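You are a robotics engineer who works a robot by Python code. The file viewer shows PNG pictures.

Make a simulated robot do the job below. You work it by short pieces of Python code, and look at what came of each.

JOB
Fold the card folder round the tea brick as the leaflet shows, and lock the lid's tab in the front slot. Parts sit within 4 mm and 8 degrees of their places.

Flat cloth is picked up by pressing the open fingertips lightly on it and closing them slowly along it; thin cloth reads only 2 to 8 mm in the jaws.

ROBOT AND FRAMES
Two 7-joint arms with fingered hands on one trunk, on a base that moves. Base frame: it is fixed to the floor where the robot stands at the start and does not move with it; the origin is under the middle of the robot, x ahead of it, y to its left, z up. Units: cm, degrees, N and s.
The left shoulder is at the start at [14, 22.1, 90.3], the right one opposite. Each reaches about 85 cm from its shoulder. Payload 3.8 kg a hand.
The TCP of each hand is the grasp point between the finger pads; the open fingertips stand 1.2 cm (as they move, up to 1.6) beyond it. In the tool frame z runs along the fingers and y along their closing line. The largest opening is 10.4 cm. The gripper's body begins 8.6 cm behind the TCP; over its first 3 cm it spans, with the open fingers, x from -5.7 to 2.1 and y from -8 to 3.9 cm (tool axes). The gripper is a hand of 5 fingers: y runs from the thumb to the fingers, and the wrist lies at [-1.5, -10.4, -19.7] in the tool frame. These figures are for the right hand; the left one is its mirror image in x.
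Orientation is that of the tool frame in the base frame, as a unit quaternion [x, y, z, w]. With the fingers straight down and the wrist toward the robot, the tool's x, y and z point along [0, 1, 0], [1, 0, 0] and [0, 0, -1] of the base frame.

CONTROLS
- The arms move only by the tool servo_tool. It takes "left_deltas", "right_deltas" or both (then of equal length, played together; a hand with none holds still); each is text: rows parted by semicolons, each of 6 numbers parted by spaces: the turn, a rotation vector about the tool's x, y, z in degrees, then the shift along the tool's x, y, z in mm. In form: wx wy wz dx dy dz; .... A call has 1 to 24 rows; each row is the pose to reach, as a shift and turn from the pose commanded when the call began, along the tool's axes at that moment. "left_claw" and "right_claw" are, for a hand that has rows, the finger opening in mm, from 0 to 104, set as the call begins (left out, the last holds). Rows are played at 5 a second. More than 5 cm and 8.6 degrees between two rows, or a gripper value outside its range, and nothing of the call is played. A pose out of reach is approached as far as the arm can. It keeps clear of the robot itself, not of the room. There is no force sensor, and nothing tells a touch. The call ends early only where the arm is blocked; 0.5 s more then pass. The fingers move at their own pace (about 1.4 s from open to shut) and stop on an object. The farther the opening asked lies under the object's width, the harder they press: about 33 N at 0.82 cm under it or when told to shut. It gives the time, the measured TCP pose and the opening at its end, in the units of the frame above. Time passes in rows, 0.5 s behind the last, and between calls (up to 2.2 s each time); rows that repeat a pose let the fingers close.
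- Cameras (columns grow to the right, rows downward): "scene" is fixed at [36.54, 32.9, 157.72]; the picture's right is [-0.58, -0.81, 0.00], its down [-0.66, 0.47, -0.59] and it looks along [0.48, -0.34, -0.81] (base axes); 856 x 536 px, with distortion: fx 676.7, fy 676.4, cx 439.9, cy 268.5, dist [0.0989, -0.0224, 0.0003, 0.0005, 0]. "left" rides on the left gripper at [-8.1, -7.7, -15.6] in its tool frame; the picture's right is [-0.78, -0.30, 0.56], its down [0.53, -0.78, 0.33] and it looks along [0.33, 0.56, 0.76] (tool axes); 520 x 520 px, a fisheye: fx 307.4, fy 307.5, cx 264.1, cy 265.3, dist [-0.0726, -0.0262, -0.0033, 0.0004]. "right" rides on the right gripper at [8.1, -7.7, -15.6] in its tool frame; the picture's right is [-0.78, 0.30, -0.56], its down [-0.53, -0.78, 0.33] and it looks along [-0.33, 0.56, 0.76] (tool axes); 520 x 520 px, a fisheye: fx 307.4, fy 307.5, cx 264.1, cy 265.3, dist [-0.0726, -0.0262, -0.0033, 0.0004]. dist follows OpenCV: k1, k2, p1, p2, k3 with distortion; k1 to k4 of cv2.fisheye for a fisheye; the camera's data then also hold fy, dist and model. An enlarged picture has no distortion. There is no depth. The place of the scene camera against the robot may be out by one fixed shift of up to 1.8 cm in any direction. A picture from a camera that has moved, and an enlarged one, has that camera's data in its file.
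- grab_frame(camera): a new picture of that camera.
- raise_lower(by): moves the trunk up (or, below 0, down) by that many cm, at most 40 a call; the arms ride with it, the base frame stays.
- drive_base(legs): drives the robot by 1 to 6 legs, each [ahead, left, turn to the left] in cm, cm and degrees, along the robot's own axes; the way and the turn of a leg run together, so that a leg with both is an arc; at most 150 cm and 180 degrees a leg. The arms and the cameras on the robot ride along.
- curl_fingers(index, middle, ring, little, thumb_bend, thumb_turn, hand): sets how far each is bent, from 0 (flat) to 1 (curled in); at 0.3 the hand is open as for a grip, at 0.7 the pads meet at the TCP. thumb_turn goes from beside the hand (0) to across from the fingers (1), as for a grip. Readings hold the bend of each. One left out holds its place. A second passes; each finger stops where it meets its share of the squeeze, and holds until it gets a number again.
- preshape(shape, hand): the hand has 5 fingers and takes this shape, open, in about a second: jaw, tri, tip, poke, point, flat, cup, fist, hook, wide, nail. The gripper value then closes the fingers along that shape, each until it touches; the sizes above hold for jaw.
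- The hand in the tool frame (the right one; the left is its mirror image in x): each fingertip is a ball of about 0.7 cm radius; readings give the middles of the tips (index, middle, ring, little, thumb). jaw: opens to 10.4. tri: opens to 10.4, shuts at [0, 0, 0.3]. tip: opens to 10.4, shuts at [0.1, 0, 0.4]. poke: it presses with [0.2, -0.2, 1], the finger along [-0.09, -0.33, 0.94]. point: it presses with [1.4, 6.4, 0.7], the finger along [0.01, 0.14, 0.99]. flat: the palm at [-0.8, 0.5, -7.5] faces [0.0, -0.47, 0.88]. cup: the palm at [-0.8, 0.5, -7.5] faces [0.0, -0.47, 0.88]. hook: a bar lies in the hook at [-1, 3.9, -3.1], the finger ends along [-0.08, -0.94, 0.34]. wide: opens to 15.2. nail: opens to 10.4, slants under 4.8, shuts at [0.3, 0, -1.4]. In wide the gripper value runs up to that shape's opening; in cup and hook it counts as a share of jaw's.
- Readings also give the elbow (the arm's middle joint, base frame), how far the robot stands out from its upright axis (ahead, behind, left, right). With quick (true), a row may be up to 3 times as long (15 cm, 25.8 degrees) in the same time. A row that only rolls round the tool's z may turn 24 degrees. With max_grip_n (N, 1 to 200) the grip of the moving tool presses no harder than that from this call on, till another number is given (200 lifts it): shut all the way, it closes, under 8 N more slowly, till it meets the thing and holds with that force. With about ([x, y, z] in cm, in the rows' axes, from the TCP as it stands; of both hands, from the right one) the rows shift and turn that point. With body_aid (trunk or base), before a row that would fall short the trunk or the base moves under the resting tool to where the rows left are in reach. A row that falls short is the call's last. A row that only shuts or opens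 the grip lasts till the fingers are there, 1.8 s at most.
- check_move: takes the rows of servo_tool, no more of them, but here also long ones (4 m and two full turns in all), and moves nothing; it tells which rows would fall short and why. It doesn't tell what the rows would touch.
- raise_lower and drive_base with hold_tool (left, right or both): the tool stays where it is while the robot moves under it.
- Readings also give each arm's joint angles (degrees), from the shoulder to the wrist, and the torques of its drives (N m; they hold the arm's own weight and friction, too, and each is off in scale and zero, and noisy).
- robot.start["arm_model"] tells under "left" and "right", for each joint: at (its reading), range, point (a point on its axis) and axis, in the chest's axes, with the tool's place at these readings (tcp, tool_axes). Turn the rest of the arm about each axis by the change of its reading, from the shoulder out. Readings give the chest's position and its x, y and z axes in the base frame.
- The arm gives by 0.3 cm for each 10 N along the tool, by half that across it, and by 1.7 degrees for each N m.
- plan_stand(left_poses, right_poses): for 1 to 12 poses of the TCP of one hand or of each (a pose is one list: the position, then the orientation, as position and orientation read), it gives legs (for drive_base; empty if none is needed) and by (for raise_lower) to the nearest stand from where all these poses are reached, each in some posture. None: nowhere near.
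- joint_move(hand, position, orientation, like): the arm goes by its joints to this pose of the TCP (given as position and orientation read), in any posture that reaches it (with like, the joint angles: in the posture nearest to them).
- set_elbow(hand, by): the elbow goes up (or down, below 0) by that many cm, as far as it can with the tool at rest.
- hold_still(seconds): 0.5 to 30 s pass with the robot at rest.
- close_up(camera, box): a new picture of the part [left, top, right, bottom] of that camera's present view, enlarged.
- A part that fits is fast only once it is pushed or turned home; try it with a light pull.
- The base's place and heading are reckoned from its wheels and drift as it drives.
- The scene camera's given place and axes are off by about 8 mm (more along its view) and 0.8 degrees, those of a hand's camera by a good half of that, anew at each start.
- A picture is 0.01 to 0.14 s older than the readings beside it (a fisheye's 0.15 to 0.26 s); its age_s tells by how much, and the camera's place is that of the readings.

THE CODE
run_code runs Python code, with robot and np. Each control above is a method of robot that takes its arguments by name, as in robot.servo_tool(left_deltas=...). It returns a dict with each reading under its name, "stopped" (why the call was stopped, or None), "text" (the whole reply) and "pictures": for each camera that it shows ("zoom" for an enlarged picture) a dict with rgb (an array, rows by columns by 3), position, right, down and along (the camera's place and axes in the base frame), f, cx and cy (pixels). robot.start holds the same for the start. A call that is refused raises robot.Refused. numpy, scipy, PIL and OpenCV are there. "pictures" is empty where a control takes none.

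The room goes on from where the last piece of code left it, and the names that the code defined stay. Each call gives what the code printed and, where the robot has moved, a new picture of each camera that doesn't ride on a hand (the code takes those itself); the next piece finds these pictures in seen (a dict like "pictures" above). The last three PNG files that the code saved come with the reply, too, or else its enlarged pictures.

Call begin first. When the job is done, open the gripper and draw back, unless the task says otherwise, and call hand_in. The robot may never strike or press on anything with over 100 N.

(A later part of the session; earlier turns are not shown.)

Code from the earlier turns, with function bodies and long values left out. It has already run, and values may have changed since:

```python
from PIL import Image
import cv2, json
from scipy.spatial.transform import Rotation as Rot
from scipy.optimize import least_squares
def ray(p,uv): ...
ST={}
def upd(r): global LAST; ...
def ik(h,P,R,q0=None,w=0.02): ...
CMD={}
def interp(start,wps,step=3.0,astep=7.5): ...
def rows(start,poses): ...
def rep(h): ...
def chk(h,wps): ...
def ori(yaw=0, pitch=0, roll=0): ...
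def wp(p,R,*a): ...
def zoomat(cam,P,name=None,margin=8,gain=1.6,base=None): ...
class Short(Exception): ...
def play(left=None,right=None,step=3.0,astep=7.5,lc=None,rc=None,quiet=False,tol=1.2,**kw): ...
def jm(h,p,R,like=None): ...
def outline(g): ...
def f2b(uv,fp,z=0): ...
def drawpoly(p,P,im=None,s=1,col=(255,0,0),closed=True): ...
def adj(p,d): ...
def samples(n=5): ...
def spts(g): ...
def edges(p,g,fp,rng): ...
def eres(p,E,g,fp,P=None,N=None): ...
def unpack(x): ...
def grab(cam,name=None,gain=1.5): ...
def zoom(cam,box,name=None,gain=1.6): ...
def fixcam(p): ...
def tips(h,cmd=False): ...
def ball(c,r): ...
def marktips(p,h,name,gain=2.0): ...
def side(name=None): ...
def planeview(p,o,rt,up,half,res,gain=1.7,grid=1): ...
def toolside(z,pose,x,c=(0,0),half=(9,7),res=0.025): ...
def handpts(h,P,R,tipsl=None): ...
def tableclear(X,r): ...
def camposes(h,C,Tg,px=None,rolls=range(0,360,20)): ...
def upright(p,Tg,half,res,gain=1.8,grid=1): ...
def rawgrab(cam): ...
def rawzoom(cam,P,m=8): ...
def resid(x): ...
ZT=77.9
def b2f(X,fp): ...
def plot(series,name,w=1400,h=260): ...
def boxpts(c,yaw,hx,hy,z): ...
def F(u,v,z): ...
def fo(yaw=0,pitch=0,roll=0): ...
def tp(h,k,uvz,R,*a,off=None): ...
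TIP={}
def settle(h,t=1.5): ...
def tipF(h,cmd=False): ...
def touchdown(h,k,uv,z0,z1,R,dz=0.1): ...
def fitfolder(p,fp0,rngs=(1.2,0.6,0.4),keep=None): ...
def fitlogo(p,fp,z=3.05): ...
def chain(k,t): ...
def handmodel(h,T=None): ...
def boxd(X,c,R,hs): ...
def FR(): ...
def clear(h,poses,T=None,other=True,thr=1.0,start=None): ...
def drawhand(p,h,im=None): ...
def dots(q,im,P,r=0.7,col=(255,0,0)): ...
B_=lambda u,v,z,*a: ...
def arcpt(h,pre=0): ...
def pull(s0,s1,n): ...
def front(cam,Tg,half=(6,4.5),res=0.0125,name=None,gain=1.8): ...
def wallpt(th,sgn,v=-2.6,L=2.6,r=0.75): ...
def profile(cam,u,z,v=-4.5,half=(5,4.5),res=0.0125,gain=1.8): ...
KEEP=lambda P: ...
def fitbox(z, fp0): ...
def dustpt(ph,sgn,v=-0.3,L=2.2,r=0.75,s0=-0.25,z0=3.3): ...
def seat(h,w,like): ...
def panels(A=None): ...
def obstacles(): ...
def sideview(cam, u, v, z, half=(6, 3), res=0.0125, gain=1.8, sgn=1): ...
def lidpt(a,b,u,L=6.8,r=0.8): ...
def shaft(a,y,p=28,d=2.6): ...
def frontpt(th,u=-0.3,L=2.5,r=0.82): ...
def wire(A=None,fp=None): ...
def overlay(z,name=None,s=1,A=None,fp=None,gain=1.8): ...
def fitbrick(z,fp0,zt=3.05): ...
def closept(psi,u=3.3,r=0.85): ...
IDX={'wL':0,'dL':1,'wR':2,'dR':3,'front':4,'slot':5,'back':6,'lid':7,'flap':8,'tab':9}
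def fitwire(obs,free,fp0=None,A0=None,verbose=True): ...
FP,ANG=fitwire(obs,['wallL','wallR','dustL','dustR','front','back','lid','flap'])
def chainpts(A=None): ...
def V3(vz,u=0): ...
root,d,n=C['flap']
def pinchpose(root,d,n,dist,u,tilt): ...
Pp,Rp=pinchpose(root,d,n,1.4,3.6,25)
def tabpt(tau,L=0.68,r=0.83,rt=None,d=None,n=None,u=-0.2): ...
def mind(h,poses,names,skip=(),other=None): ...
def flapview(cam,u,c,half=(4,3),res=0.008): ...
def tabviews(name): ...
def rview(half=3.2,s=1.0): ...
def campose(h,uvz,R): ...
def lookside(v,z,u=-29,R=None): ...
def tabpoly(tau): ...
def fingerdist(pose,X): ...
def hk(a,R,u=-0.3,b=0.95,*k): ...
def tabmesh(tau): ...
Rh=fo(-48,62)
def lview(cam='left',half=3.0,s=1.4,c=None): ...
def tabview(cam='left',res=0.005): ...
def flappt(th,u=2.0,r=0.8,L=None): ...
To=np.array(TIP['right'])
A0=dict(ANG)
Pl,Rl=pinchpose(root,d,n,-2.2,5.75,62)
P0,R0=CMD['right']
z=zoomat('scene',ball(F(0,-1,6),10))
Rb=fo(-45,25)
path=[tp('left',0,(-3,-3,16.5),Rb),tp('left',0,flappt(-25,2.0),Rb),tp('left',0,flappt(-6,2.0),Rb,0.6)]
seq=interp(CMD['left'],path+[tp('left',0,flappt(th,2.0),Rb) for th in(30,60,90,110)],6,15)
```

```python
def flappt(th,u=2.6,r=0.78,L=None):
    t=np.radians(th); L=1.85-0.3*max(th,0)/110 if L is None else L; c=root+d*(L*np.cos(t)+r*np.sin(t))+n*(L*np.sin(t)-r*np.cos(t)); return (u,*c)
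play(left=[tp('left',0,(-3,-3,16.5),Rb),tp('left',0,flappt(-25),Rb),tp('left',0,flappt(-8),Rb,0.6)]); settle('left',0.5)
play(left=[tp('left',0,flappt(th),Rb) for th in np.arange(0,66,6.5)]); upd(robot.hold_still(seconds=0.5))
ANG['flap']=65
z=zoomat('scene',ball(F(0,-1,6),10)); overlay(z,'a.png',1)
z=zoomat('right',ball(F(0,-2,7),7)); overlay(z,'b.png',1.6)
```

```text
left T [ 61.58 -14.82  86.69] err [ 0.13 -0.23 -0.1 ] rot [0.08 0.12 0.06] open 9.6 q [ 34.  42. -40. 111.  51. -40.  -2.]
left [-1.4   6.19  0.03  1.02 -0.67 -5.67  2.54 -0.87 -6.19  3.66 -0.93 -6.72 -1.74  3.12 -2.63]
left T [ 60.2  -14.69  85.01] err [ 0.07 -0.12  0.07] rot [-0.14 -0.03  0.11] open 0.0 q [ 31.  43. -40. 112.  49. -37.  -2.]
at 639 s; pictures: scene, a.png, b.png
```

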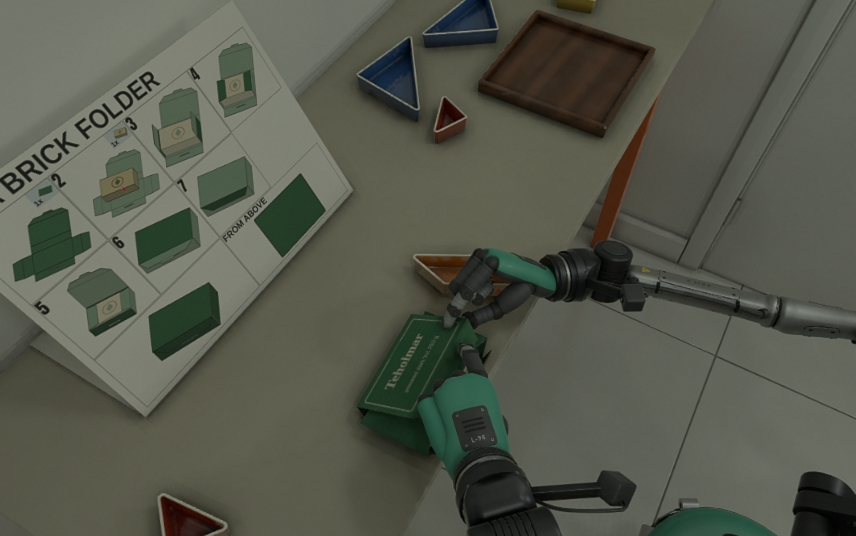

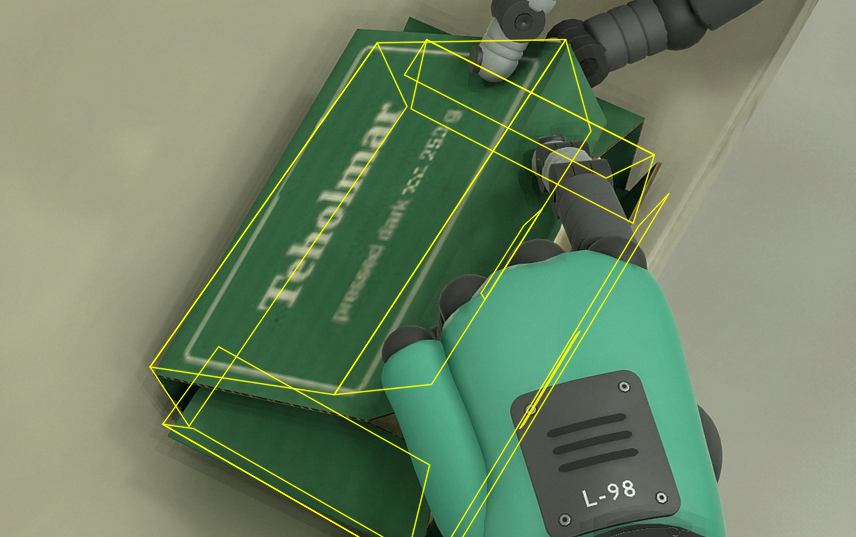

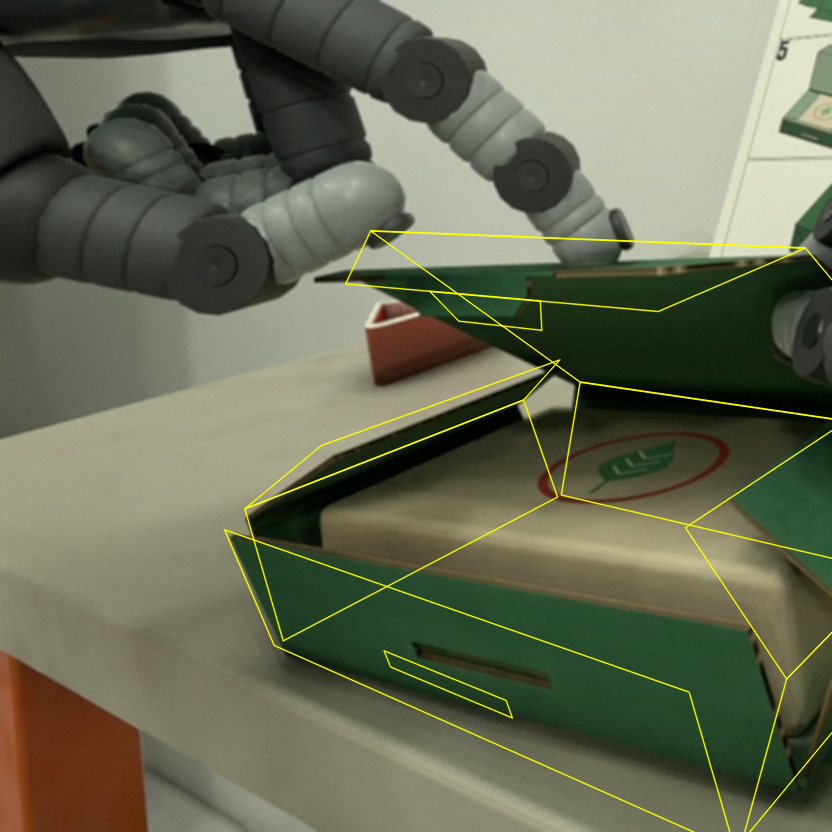

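```python
print(ST['left_fingertips'],ST['right_fingertips'])
Image.fromarray(np.clip(grab('right')['rgb']*1.6,0,255).astype(np.uint8)).save('c.png')
play(left=[tp('left',0,flappt(th),Rb) for th in np.arange(61,-12,-5)]); settle('left',0.8); settle('right',0.5)
ANG['flap']=10
z=zoomat('scene',ball(F(0,-1,6),10)); overlay(z,'a.png',1)
z=zoomat('right',ball(F(0,-2,7),7)); overlay(z,'b.png',1.6)
```

```text
[[-1.42, 6.25, -0.03], [1.02, -0.67, -5.67], [2.54, -0.87, -6.19], [3.66, -0.93, -6.72], [-1.74, 3.12, -2.63]] [[0.36, 0.48, 0.46], [-0.83, -0.19, -5.88], [-2.41, -0.32, -6.55], [-3.62, -0.45, -7.01], [0.07, -0.59, 0.32]]
left T [ 61.41 -14.76  86.77] err [-0.02 -0.18 -0.03] rot [0.1  0.01 0.08] open 0.0 q [ 34.  42. -40. 111.  51. -40.  -2.]
left [-1.39  6.26 -0.11  1.02 -0.67 -5.67  2.54 -0.87 -6.19  3.66 -0.93 -6.72 -1.74  3.12 -2.63]
right [ 0.36  0.48  0.46 -0.83 -0.19 -5.88 -2.41 -0.32 -6.55 -3.62 -0.45 -7.01  0.15 -0.67  0.36]
at 644 s; pictures: scene, c.png, a.png, b.png
```

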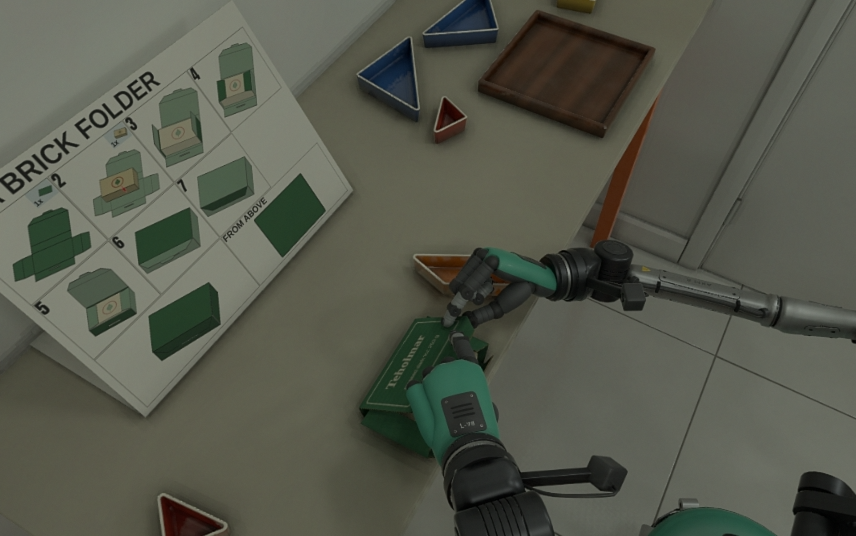

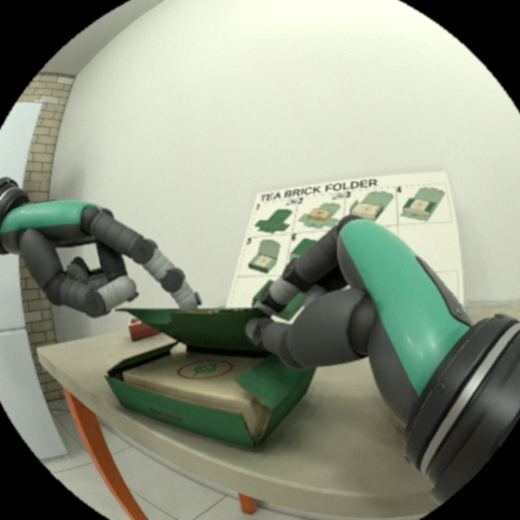

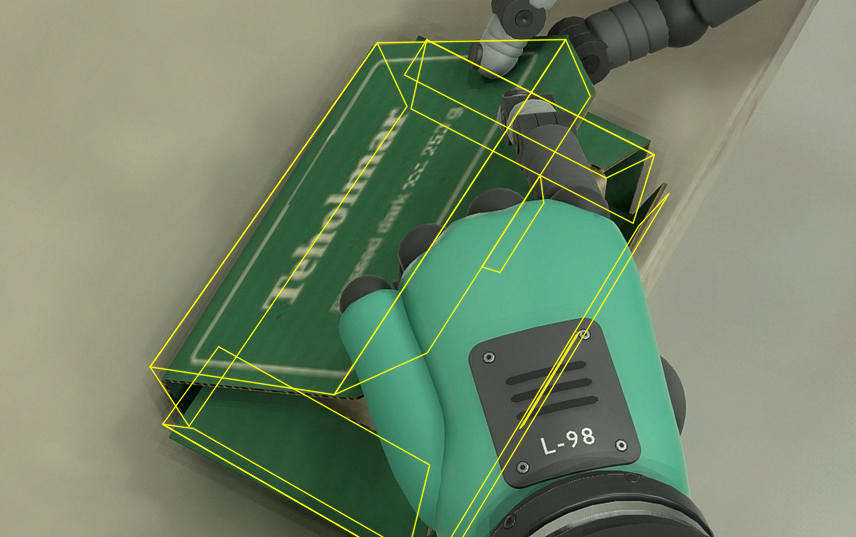

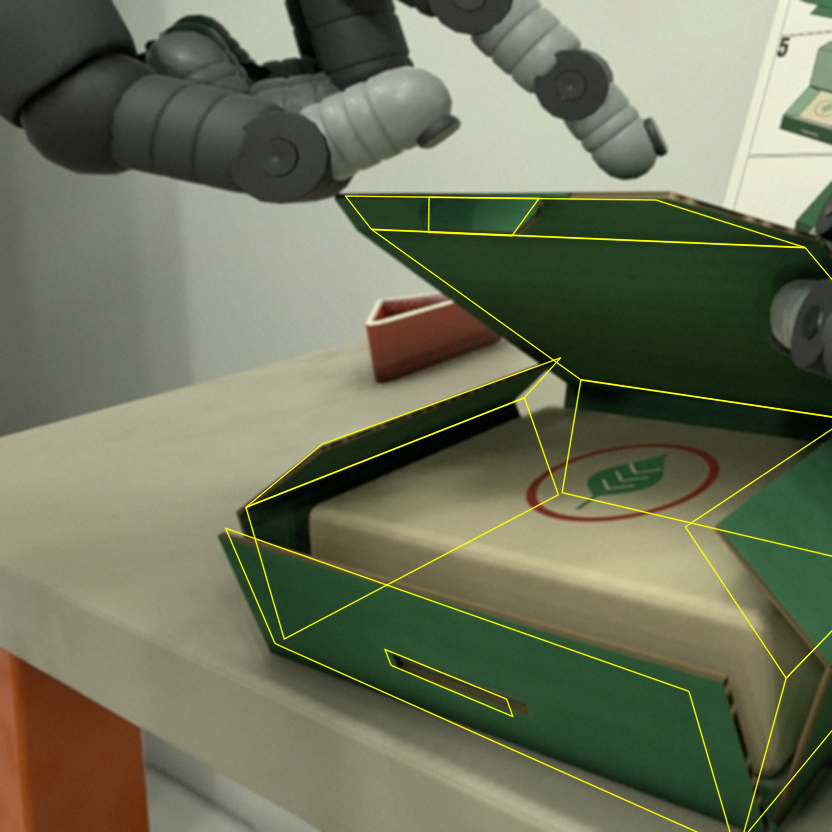

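```python
play(left=[tp('left',0,(1,-4,15),Rb),tp('left',0,(-10,-9,17),Rb)])
play(right=[CMD['right']],rc=30); settle('right',1.0)
ANG['flap']=8
zs=zoomat('scene',ball(F(0,-1,5),10)); Image.fromarray(cv2.resize(np.clip(zs['rgb']*2.0,0,255).astype(np.uint8),None,fx=1.6,fy=1.6,interpolation=cv2.INTER_CUBIC)).save('a.png')
zr=zoomat('right',ball(F(0,-2,5),8.5)); Image.fromarray(cv2.resize(np.clip(zr['rgb']*2.0,0,255).astype(np.uint8),None,fx=2,fy=2,interpolation=cv2.INTER_CUBIC)).save('b.png')
```

```text
left T [54.66 -1.87 92.1 ] err [ 0.06  0.04 -0.05] rot [0.21 0.03 0.09] open 0.0 q [ 16.  80. -22. 127.  84. -24. -13.]
right T [ 66.45 -23.04  86.05] err [-0.02  0.11 -0.04] rot [ 0.13 -0.18 -0.14] open 2.85 q [ 19.  11. -14.  80. -55.  36. 109.]
right [ 0.11  2.26  0.35 -0.88 -0.42 -4.7  -2.55 -0.73 -5.67 -3.57 -0.87 -6.18  0.07 -2.3   0.26]
at 649 s; pictures: scene, a.png, b.png
```

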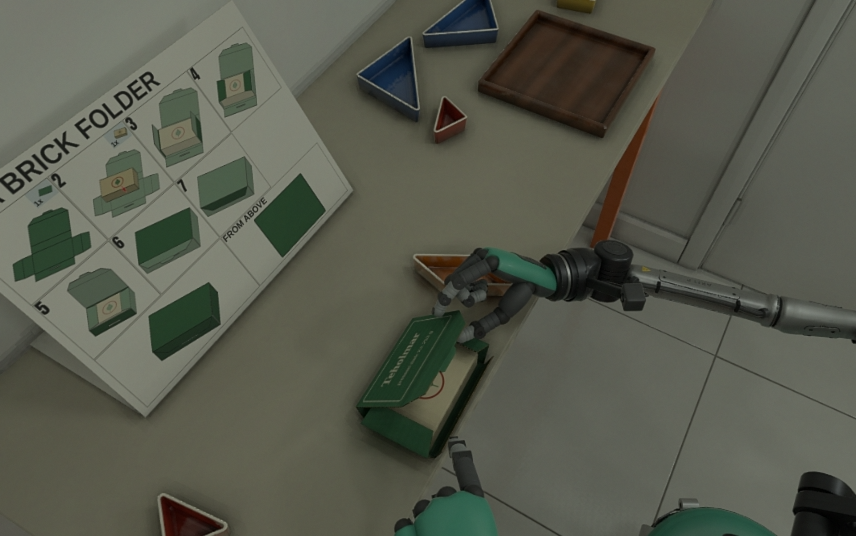

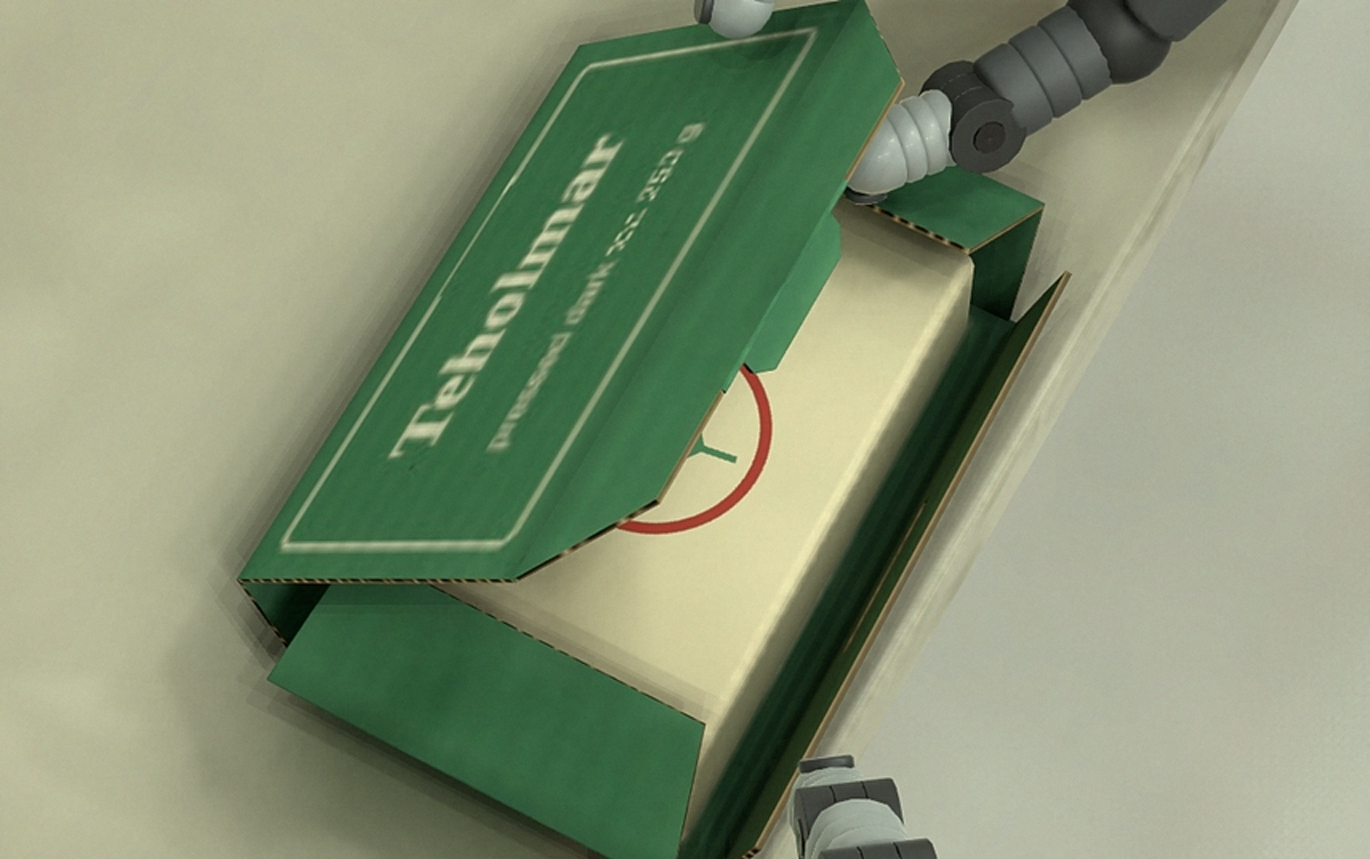

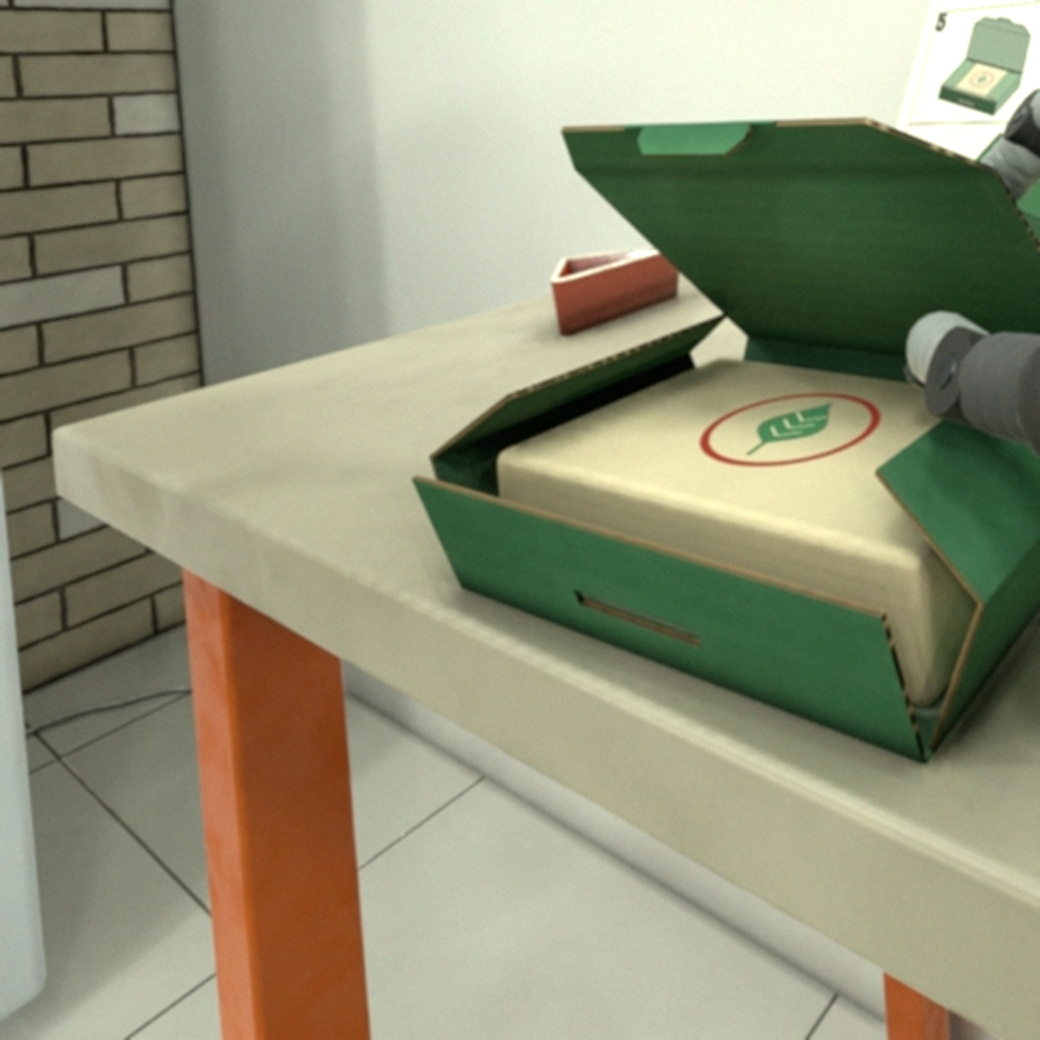

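```python
Ls=[(('lid',0),(238,580)),(('lid',1),(517,579)),(('lid',3),(579,45)),(('flap',1),(658,502)),(('flap',2),(903,82)),(('wL',2),(268,680)),(('dL',1),(705,724)),(('wR',1),(1044,206)),(('dR',1),(968,252)),(('wR',0),(1013,322)),(('front',2),(1069,273))]
Lr=[(('front',0),(461,586)),(('front',1),(414,479)),(('front',2),(885,615)),(('front',3),(927,759)),(('wR',1),(978,601)),(('dR',1),(878,471)),(('wL',1),(431,458)),(('dL',1),(512,396)),(('dL',2),(724,316)),(('flap',1),(563,130)),(('flap',2),(868,121)),(('lid',1),(577,169)),(('lid',2),(995,170))]
fr=['wallL','dustL','wallR','dustR','front','back','lid','flap']
fitwire([(zs,1.6,Ls)],fr); fitwire([(zr,2,Lr)],fr)
fp,A=fitwire([(zs,1.6,Ls),(zr,2,Lr)],fr)
```

```text
T [ 66.36 -17.04] 1.9 {'wallL': np.float64(65.2), 'dustL': np.float64(81.5), 'wallR': np.float64(68.4), 'dustR': np.float64(78.5), 'front': np.float64(73.8), 'back': np.float64(68.1), 'lid': np.float64(65.5), 'flap': np.float64(11.1)} res [0.01 0.08 0.04 0.02 0.01 0.03 0.04 0.01 0.01 0.07 0.03]
T [ 66.57 -17.02] 2.6 {'wallL': np.float64(67.1), 'dustL': np.float64(78.7), 'wallR': np.float64(67.8), 'dustR': np.float64(78.2), 'front': np.float64(73.6), 'back': np.float64(67.5), 'lid': np.float64(65.5), 'flap': np.float64(12.2)} res [0.05 0.02 0.01 0.06 0.04 0.04 0.03 0.07 0.05 0.02 0.03 0.03 0.02]
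T [ 66.45 -17.09] 2.1 {'wallL': np.float64(65.2), 'dustL': np.float64(80.1), 'wallR': np.float64(68.4), 'dustR': np.float64(78.1), 'front': np.float64(74.2), 'back': np.float64(68.9), 'lid': np.float64(64.2), 'flap': np.float64(13.0)} res [0.06 0.11 0.09 0.07 0.12 0.09 0.05 0.12 0.12 0.19 0.17 0.07 0.02 0.09 0.13 0.11 0.14 0.08 0.17 0.02 0.11 0.13 0.11 0.08]
at 649 s; pictures: none, as the robot has not moved
```

```python
fpr,Ar=fitwire([(zr,2,Lr)],fr,verbose=False); fps,As=fitwire([(zs,1.6,Ls)],fr,verbose=False)
fitlogo(zr,fpr); fitlogo(zs,fps)
FP=fp.copy(); ANG.update(A); ANG.update(back=68,lid=65.3,flap=12,wall=67,dust=79)
C=chainpts(); root=C['flap'][0]; d,n=C['lid'][1:]; print(root,d,n)
Rb=fo(-45,25)
Pl,Rl=pinchpose(root,d,n,-1.5,5.65,62)
Tc=np.array([[0.3,0.6,0.4],[-0.74,-0.34,-5.72],[-2.52,-0.55,-6.45],[-3.61,-0.6,-6.95],[0.14,-0.7,0.32]])
Xc,rc_,labc=handmodel('right',Tc); Xc=Pl+Xc@Rl.T
X0,r0,lab0=handmodel('left')
for yaw,pit in((-45,25),(-60,30),(-70,40)):
  for uu in(4.2,4.6):
    out=[]
    for th in(0,30,60,90,110):
        w=tp('left',0,flappt(th,uu),fo(yaw,pit)); X=w[0]+X0@w[1].T; D=np.linalg.norm(X[:,None]-Xc[None],axis=2)-r0[:,None]-rc_[None]; j,k=np.unravel_index(D.argmin(),D.shape); ANG['flap']=th
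        out.append((round(float(D.min()),2),lab0[j],labc[k],float(mind('left',[w],['lid','flap','dustL','wallL','front'],skip=('i3',))[0])))
    print(yaw,pit,uu,out)
ANG['flap']=12
```

```text
logo [-0.4   0.54  2.25] 3001
logo [-0.05  0.19  2.18] 2906
[-0.68 10.14] [-0.69  0.73] [-0.73 -0.69]
-45 25 4.2 [(2.06, 'i3T', 'i3', 1.14), (2.19, 'i3T', 't3', 1.49), (1.66, 'i3T', 't2', 1.68), (1.18, 'i3T', 't2', 1.37), (0.92, 'i3T', 't3', 0.94)]
-45 25 4.6 [(1.87, 'i3T', 'i3', 1.14), (1.95, 'i3T', 't2', 1.49), (1.36, 'i3T', 't2', 1.68), (0.83, 'i3T', 't2', 1.37), (0.59, 'i3T', 't3', 0.94)]
-60 30 4.2 [(2.06, 'i3T', 'i3', 0.06), (2.19, 'i3T', 't3', 0.35), (1.66, 'i3T', 't2', 0.6), (1.18, 'i3T', 't2', 0.4), (0.92, 'i3T', 't3', -0.17)]
-60 30 4.6 [(1.87, 'i3T', 'i3', 0.06), (1.95, 'i3T', 't2', 0.35), (1.36, 'i3T', 't2', 0.6), (0.83, 'i3T', 't2', 0.4), (0.59, 'i3T', 't3', -0.17)]
-70 40 4.2 [(2.06, 'i3T', 'i3', -0.74), (2.19, 'i3T', 't3', -0.82), (1.66, 'i3T', 't2', -0.81), (1.18, 'i3T', 't2', -0.8), (0.92, 'i3T', 't3', -0.92)]
-70 40 4.6 [(1.87, 'i3T', 'i3', -0.74), (1.95, 'i3T', 't2', -0.82), (1.36, 'i3T', 't2', -0.81), (0.83, 'i3T', 't2', -0.8), (0.59, 'i3T', 't3', -0.92)]
at 649 s; pictures: none, as the robot has not moved
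```

```python
Pl2=Pl+V3(n)*0.25
clear('right',[(Pl2,Rl)],thr=1.0)
play(right=[(Pl2,Rl,0.5)]); root=root+n*0.25
play(right=[CMD['right']],rc=0); settle('right',0.8); print(tipF('right')[[0,4]])
UU=4.5
path=[tp('left',0,(0,-4,16.5),Rb),tp('left',0,flappt(-20,UU),Rb),tp('left',0,flappt(2,UU),Rb,0.6)]; clear('left',path)
play(left=path); settle('left',0.5)
play(left=[tp('left',0,flappt(th,UU),Rb) for th in np.arange(6,61,6)]); upd(robot.hold_still(seconds=0.5))
ANG['flap']=60
z=zoomat('scene',ball(F(0,-1,6),10)); overlay(z,'a.png',1)
z=zoomat('right',ball(F(0,-2,6),8)); overlay(z,'b.png',1.6)
```

```text
right clearance {('lid', 'i3T'): 0.94}
right T [ 66.91 -23.14  86.85] err [ 0.09 -0.01 -0.04] rot [0.   0.03 0.16] open 2.85 q [ 22.  16. -18.  81. -57.  34. 118.]
right T [ 66.96 -23.12  86.83] err [ 0.13  0.02 -0.06] rot [0.   0.03 0.16] open 0.02 q [ 22.  16. -18.  81. -57.  34. 118.]
right [ 0.18  0.31  0.41 -0.89 -0.44 -5.62 -2.47 -0.57 -6.33 -3.61 -0.68 -6.83 -0.01 -0.76  0.24]
[[ 5.58  0.54  9.13]
 [ 5.82 -0.18  8.33]]
left clearance {('flap', 'i3T'): 0.1, ('flap', 'i3'): 0.41, ('other i3', 'i3T'): 1.79}
left T [ 61.78 -16.92  86.89] err [-0.05 -0.12 -0.08] rot [ 0.01 -0.03 -0.1 ] open 0.0 q [ 34.  37. -41. 111.  42. -42.   5.]
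left [-1.39  6.26 -0.11  1.02 -0.67 -5.67  2.54 -0.87 -6.19  3.66 -0.93 -6.72 -1.74  3.12 -2.63]
left T [ 60.78 -16.89  85.61] err [ 0.01 -0.06  0.12] rot [-0.3  -0.3   0.06] open 0.0 q [ 32.  38. -41. 112.  40. -40.   6.]
at 658 s; pictures: scene, a.png, b.png
```

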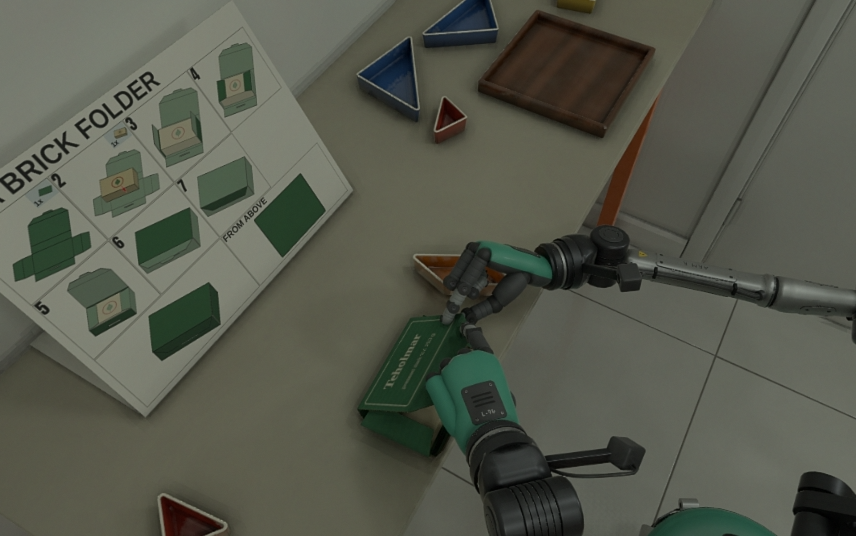

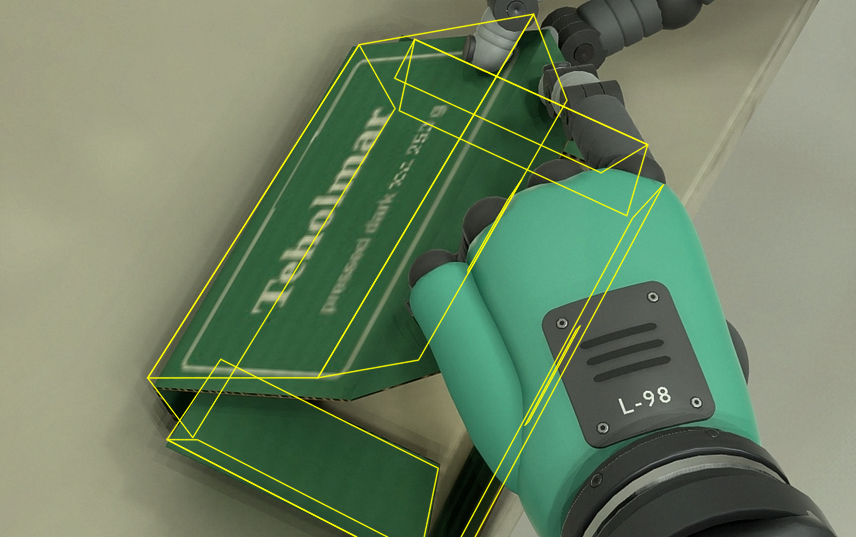

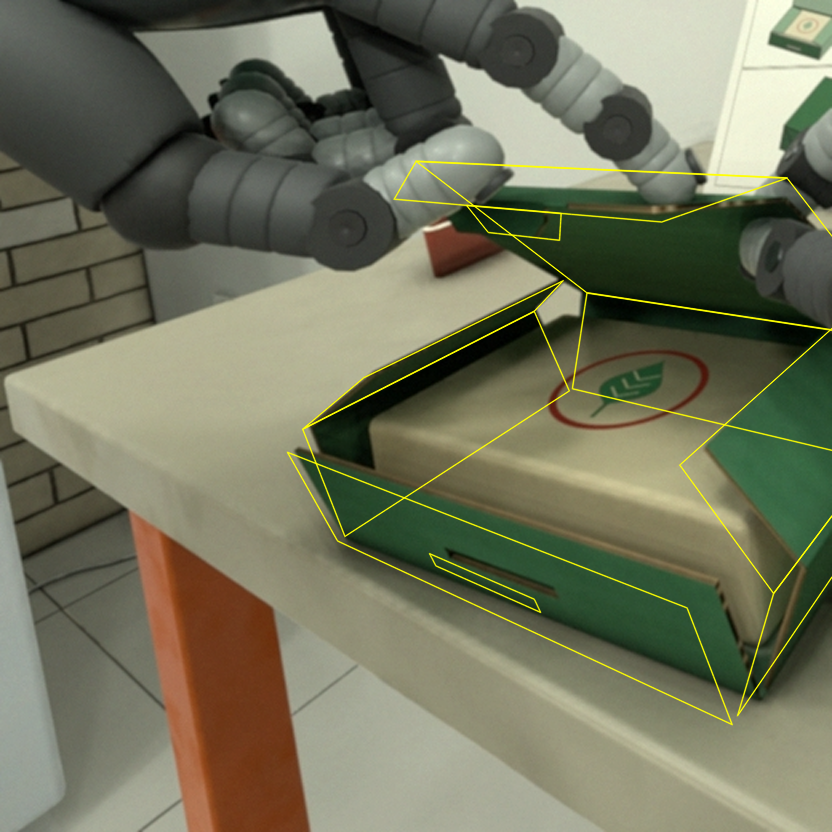

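```python
zs=zoomat('scene',ball(F(0,-1,5),11)); Image.fromarray(cv2.resize(np.clip(zs['rgb']*2.0,0,255).astype(np.uint8),None,fx=1.6,fy=1.6,interpolation=cv2.INTER_CUBIC)).save('a.png')
zr=zoomat('right',ball(F(0,-2,5),9)); Image.fromarray(cv2.resize(np.clip(zr['rgb']*2.0,0,255).astype(np.uint8),None,fx=2,fy=2,interpolation=cv2.INTER_CUBIC)).save('b.png')
Image.fromarray(np.clip(grab('left')['rgb']*1.6,0,255).astype(np.uint8)).save('c.png'); print(ST['right_fingertips'],tipF('left')[0],flappt(60,UU))
```

```text
[[0.21, 0.23, 0.38], [-0.86, -0.2, -5.79], [-2.49, -0.38, -6.63], [-3.67, -0.55, -7.11], [-0.05, -0.94, 0.28]] [ 4.54 -2.66 10.49] (4.5, np.float64(-2.6782945534917006), np.float64(10.33709578031926))
at 658 s; pictures: a.png, b.png, c.png
```

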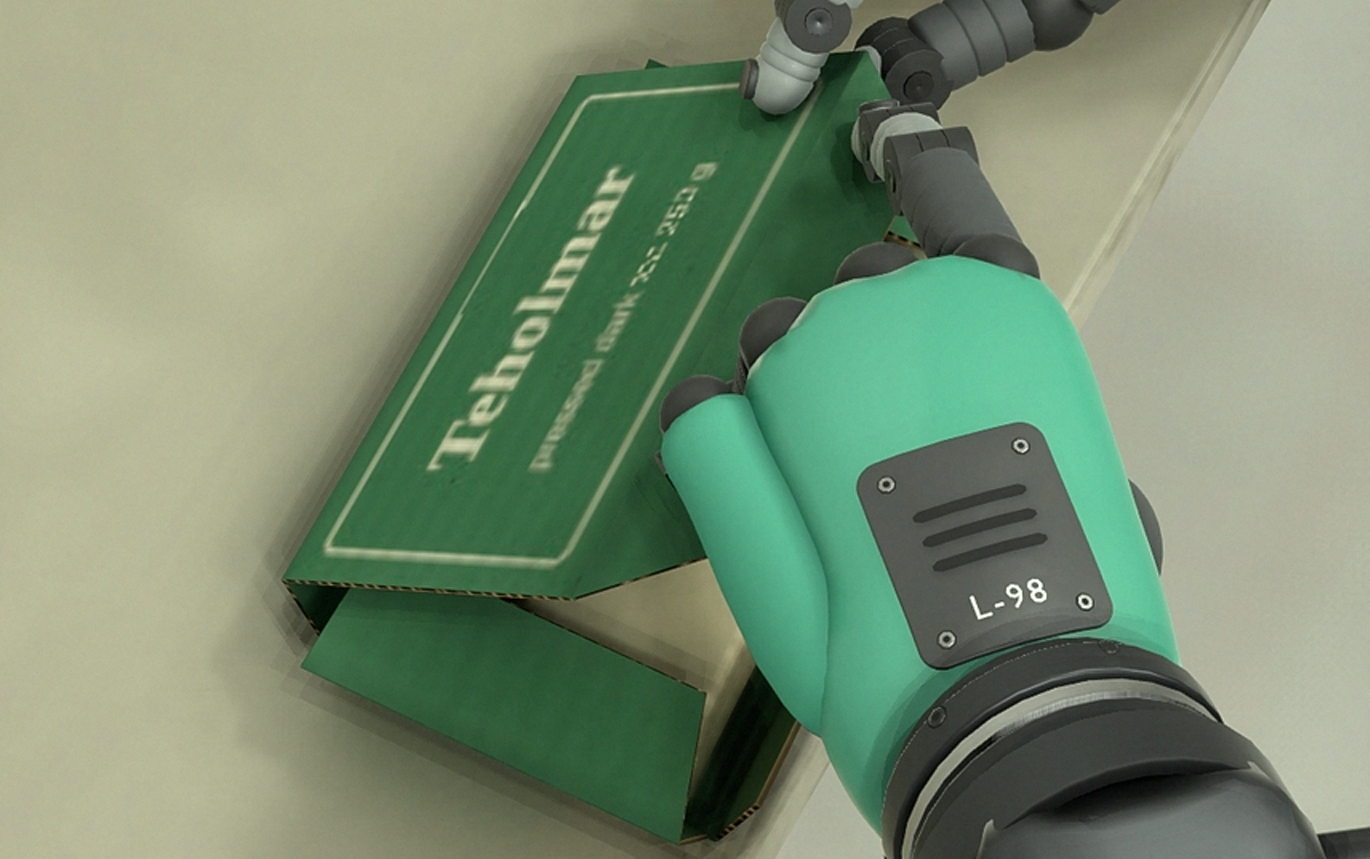

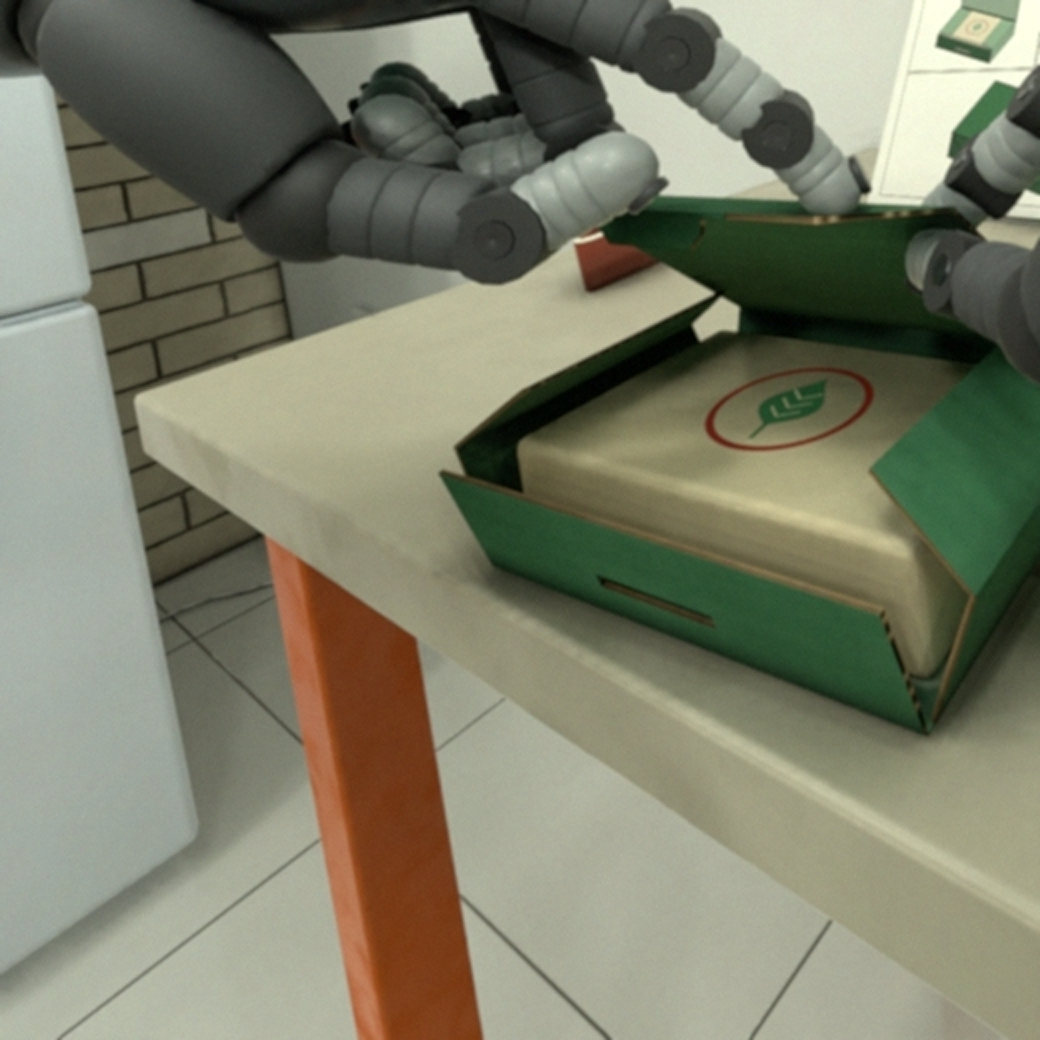

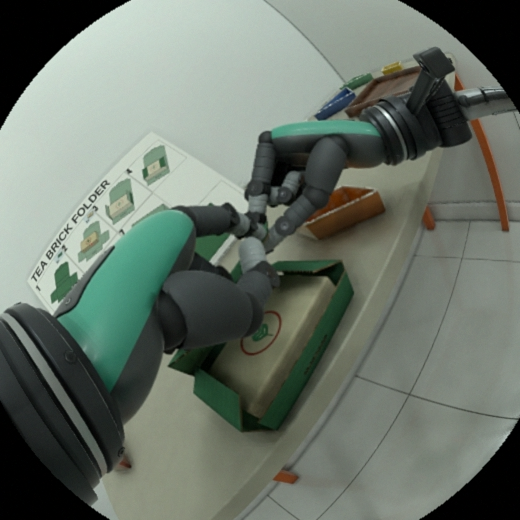

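```python
def fitwire6(obs,free,shift=True):
    A0=dict(ANG); m=len(free)
    def f(x):
        A=dict(A0); A.update(zip(free,x[6:6+m])); Wp=wire(A,FP); c=F(0,0,0); Rr=Rot.from_rotvec(FR()@np.radians(x[3:6])).as_matrix(); out=[]
        for i,(p,s,L) in enumerate(obs):
            for (nm,k),uv in L:
                X=c+FR()@x[:3]+Rr@(Wp[IDX[nm]][k]-c); dd=ray(p,(np.array(uv)+.5)/s-.5)[0]; e=(X-p['position']-(x[6+m:9+m] if i else 0)); out.append(e-dd*(e@dd))
        return np.r_[np.concatenate(out),0.002*(x-x0),0.3*x[6+m:]]
    x0=np.r_[np.zeros(6),[A0[k] for k in free],0,0,0]; s=least_squares(f,x0,loss='soft_l1',f_scale=0.1); x=s.x
    print('shift',x[:3].round(2),'rot uvz',x[3:6].round(1),{k:round(float(v),1) for k,v in zip(free,x[6:])},'cam',x[-3:].round(2),'res',np.round(np.linalg.norm(s.fun[:-len(x0)-3].reshape(-1,3),axis=1),2)); return x
Ls=[(('lid',0),(283,580)),(('lid',1),(577,598)),(('lid',2),(865,52)),(('lid',3),(578,76)),(('wL',2),(302,665)),(('dL',1),(705,692)),(('wL',1),(682,841)),(('front',1),(758,805)),(('wR',2),(649,60))]
Lr=[(('front',0),(493,566)),(('front',1),(441,472)),(('front',2),(882,609)),(('front',3),(928,733)),(('wR',1),(970,596)),(('dR',1),(871,471)),(('wL',1),(456,446)),(('dL',1),(527,387)),(('dL',2),(717,296)),(('flap',2),(820,222)),(('lid',2),(953,209))]
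x=fitwire6([(zs,1.6,Ls),(zr,2,Lr)],['back','lid','flap'])
```

```text
shift [0.01 0.16 0.01] rot uvz [-0.5 -0.2  2.1] {'back': 73.9, 'lid': 65.3, 'flap': 33.0} cam [-0.22  0.02 -0.07] res [0.04 0.08 0.05 0.01 0.03 0.03 0.03 0.07 0.06 0.03 0.04 0.04 0.03 0.03 0.07 0.05 0.15 0.24 0.08 0.07]
at 658 s; pictures: none, as the robot has not moved
```

```python
def applyfit(x,free):
    global FP
    p=F(x[0],x[1],0); FP=np.array([p[0],p[1],FP[2]+x[5],ZT]); ANG.update(zip(free,x[6:]))
applyfit(x,['back','lid','flap'])
C=chainpts(); root=C['flap'][0]+np.array([0.05,0.03]); d,n=C['lid'][1:]; print(root,d,n)
def flappt(th,u=4.5,r=0.78,L=None):
    t=np.radians(th); L=2.0-0.55*max(th-10,0)/100 if L is None else L; c=root+d*(L*np.cos(t)+r*np.sin(t))+n*(L*np.sin(t)-r*np.cos(t)); return (u,*c)
UU=4.4
play(left=[tp('left',0,flappt(20,UU,L=1.45),Rb,0.3),tp('left',0,flappt(0,UU,L=1.5),Rb,0.3),tp('left',0,flappt(0,UU),Rb,0.3)],quiet=True)
play(left=[tp('left',0,flappt(th,UU),Rb) for th in np.arange(5,71,5)]); upd(robot.hold_still(seconds=0.5))
ANG['flap']=70; print(ST['right_fingertips'],tipF('left')[0],np.round(flappt(70,UU),2))
z=zoomat('scene',ball(F(0,-1,6),10)); overlay(z,'a.png',1)
z=zoomat('right',ball(F(0,-2,6),8)); overlay(z,'b.png',1.6)
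```

```text
[-1.63  9.59] [-0.76  0.65] [-0.65 -0.76]
left T [ 60.39 -16.9   84.65] err [ 0.1  -0.02  0.04] rot [-0.22 -0.17  0.05] open 0.01 q [ 30.  38. -41. 112.  39. -39.   6.]
[[0.21, 0.23, 0.38], [-0.86, -0.2, -5.79], [-2.49, -0.38, -6.63], [-3.67, -0.55, -7.11], [-0.02, -0.92, 0.28]] [ 4.49 -3.41  9.41] [ 4.4  -3.47  9.46]
at 663 s; pictures: scene, a.png, b.png
```

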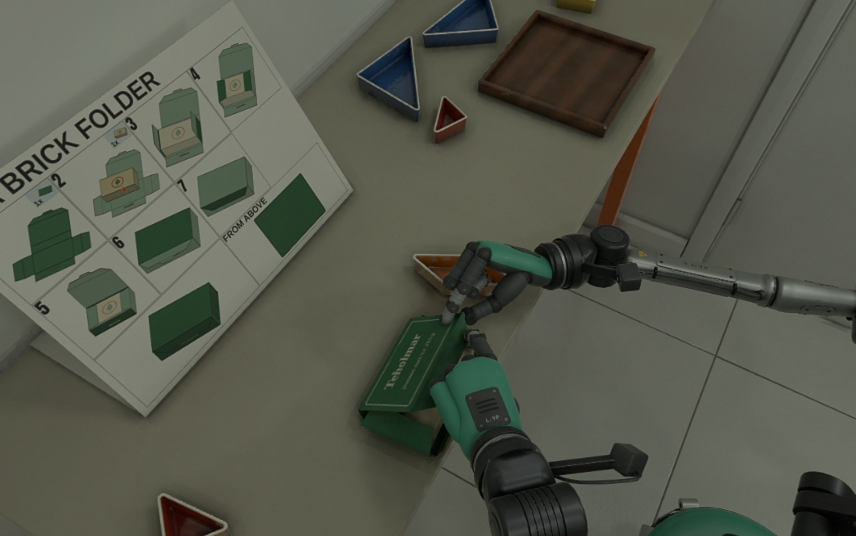

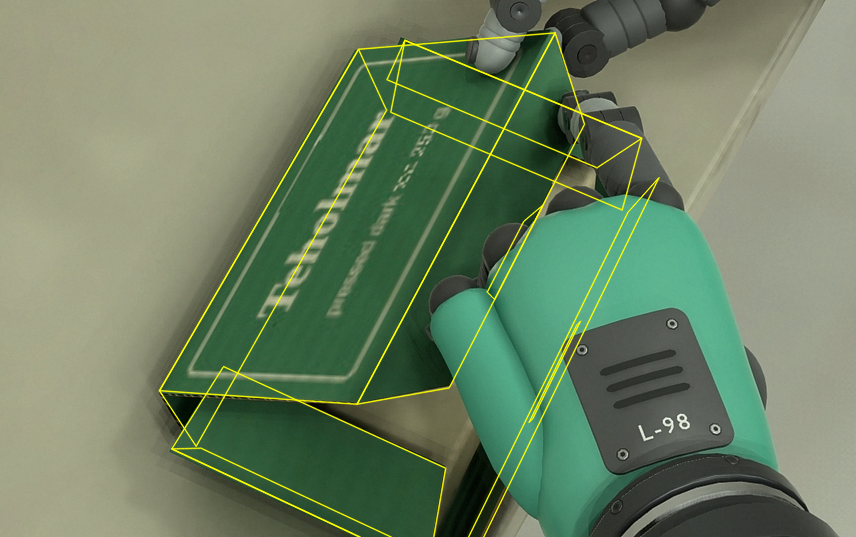

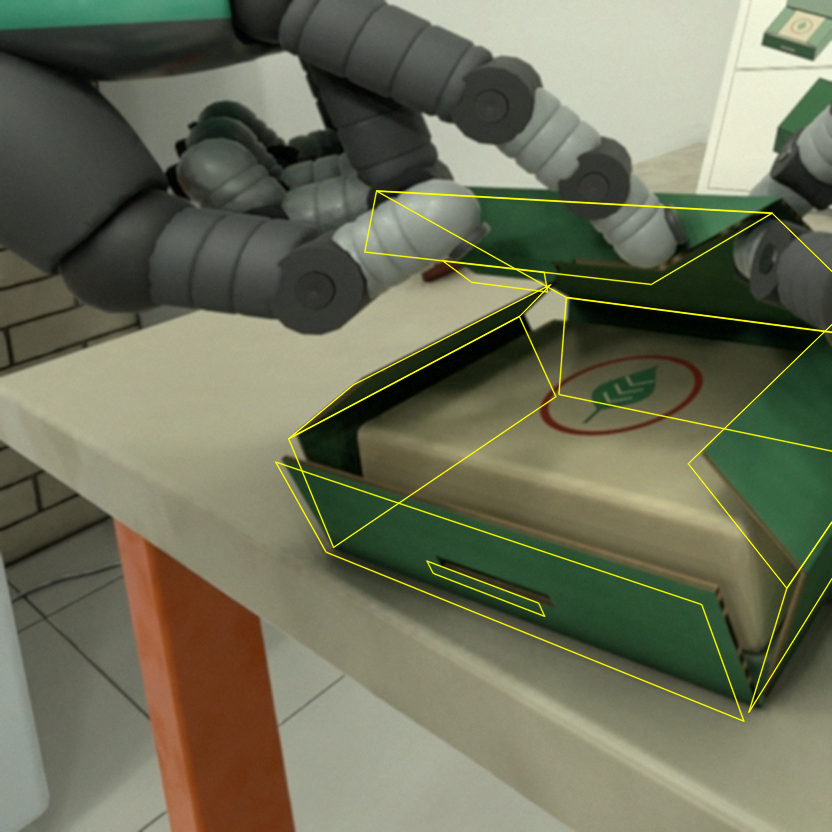

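```python
play(left=[tp('left',0,flappt(th,UU),Rb) for th in np.arange(75,101,5)]); upd(robot.hold_still(seconds=0.5))
ANG['flap']=100; print(ST['right_fingertips'],tipF('left')[0],np.round(flappt(100,UU),2))
z=zoomat('scene',ball(F(0,-1,6),10)); a1=overlay(z,None,1)
z=zoomat('right',ball(F(0,-2,6),8)); b1=overlay(z,None,1.3)
play(left=[tp('left',0,flappt(th,UU),Rb) for th in np.arange(92,44,-8)]); upd(robot.hold_still(seconds=0.8))
ANG['flap']=75
z=zoomat('scene',ball(F(0,-1,6),10)); a2=overlay(z,None,1)
z=zoomat('right',ball(F(0,-2,6),8)); b2=overlay(z,None,1.3)
Image.fromarray(np.vstack([a1,a2])).save('a.png'); Image.fromarray(np.hstack([b1,b2])).save('b.png')
```

```text
left T [ 60.81 -16.89  83.86] err [ 0.12 -0.04  0.01] rot [-0.19 -0.19 -0.11] open 9.6 q [ 31.  37. -42. 110.  39. -38.   4.]
[[0.24, 0.3, 0.39], [-0.86, -0.2, -5.79], [-2.49, -0.38, -6.63], [-3.67, -0.55, -7.11], [0.14, -0.69, 0.19]] [ 4.38 -2.97  8.6 ] [ 4.4  -3.07  8.7 ]
left T [ 60.27 -17.05  85.19] err [ 0.03 -0.16  0.02] rot [ 0.14 -0.1   0.03] open 0.02 q [ 31.  38. -41. 113.  39. -40.   6.]
at 668 s; pictures: scene, a.png, b.png
```

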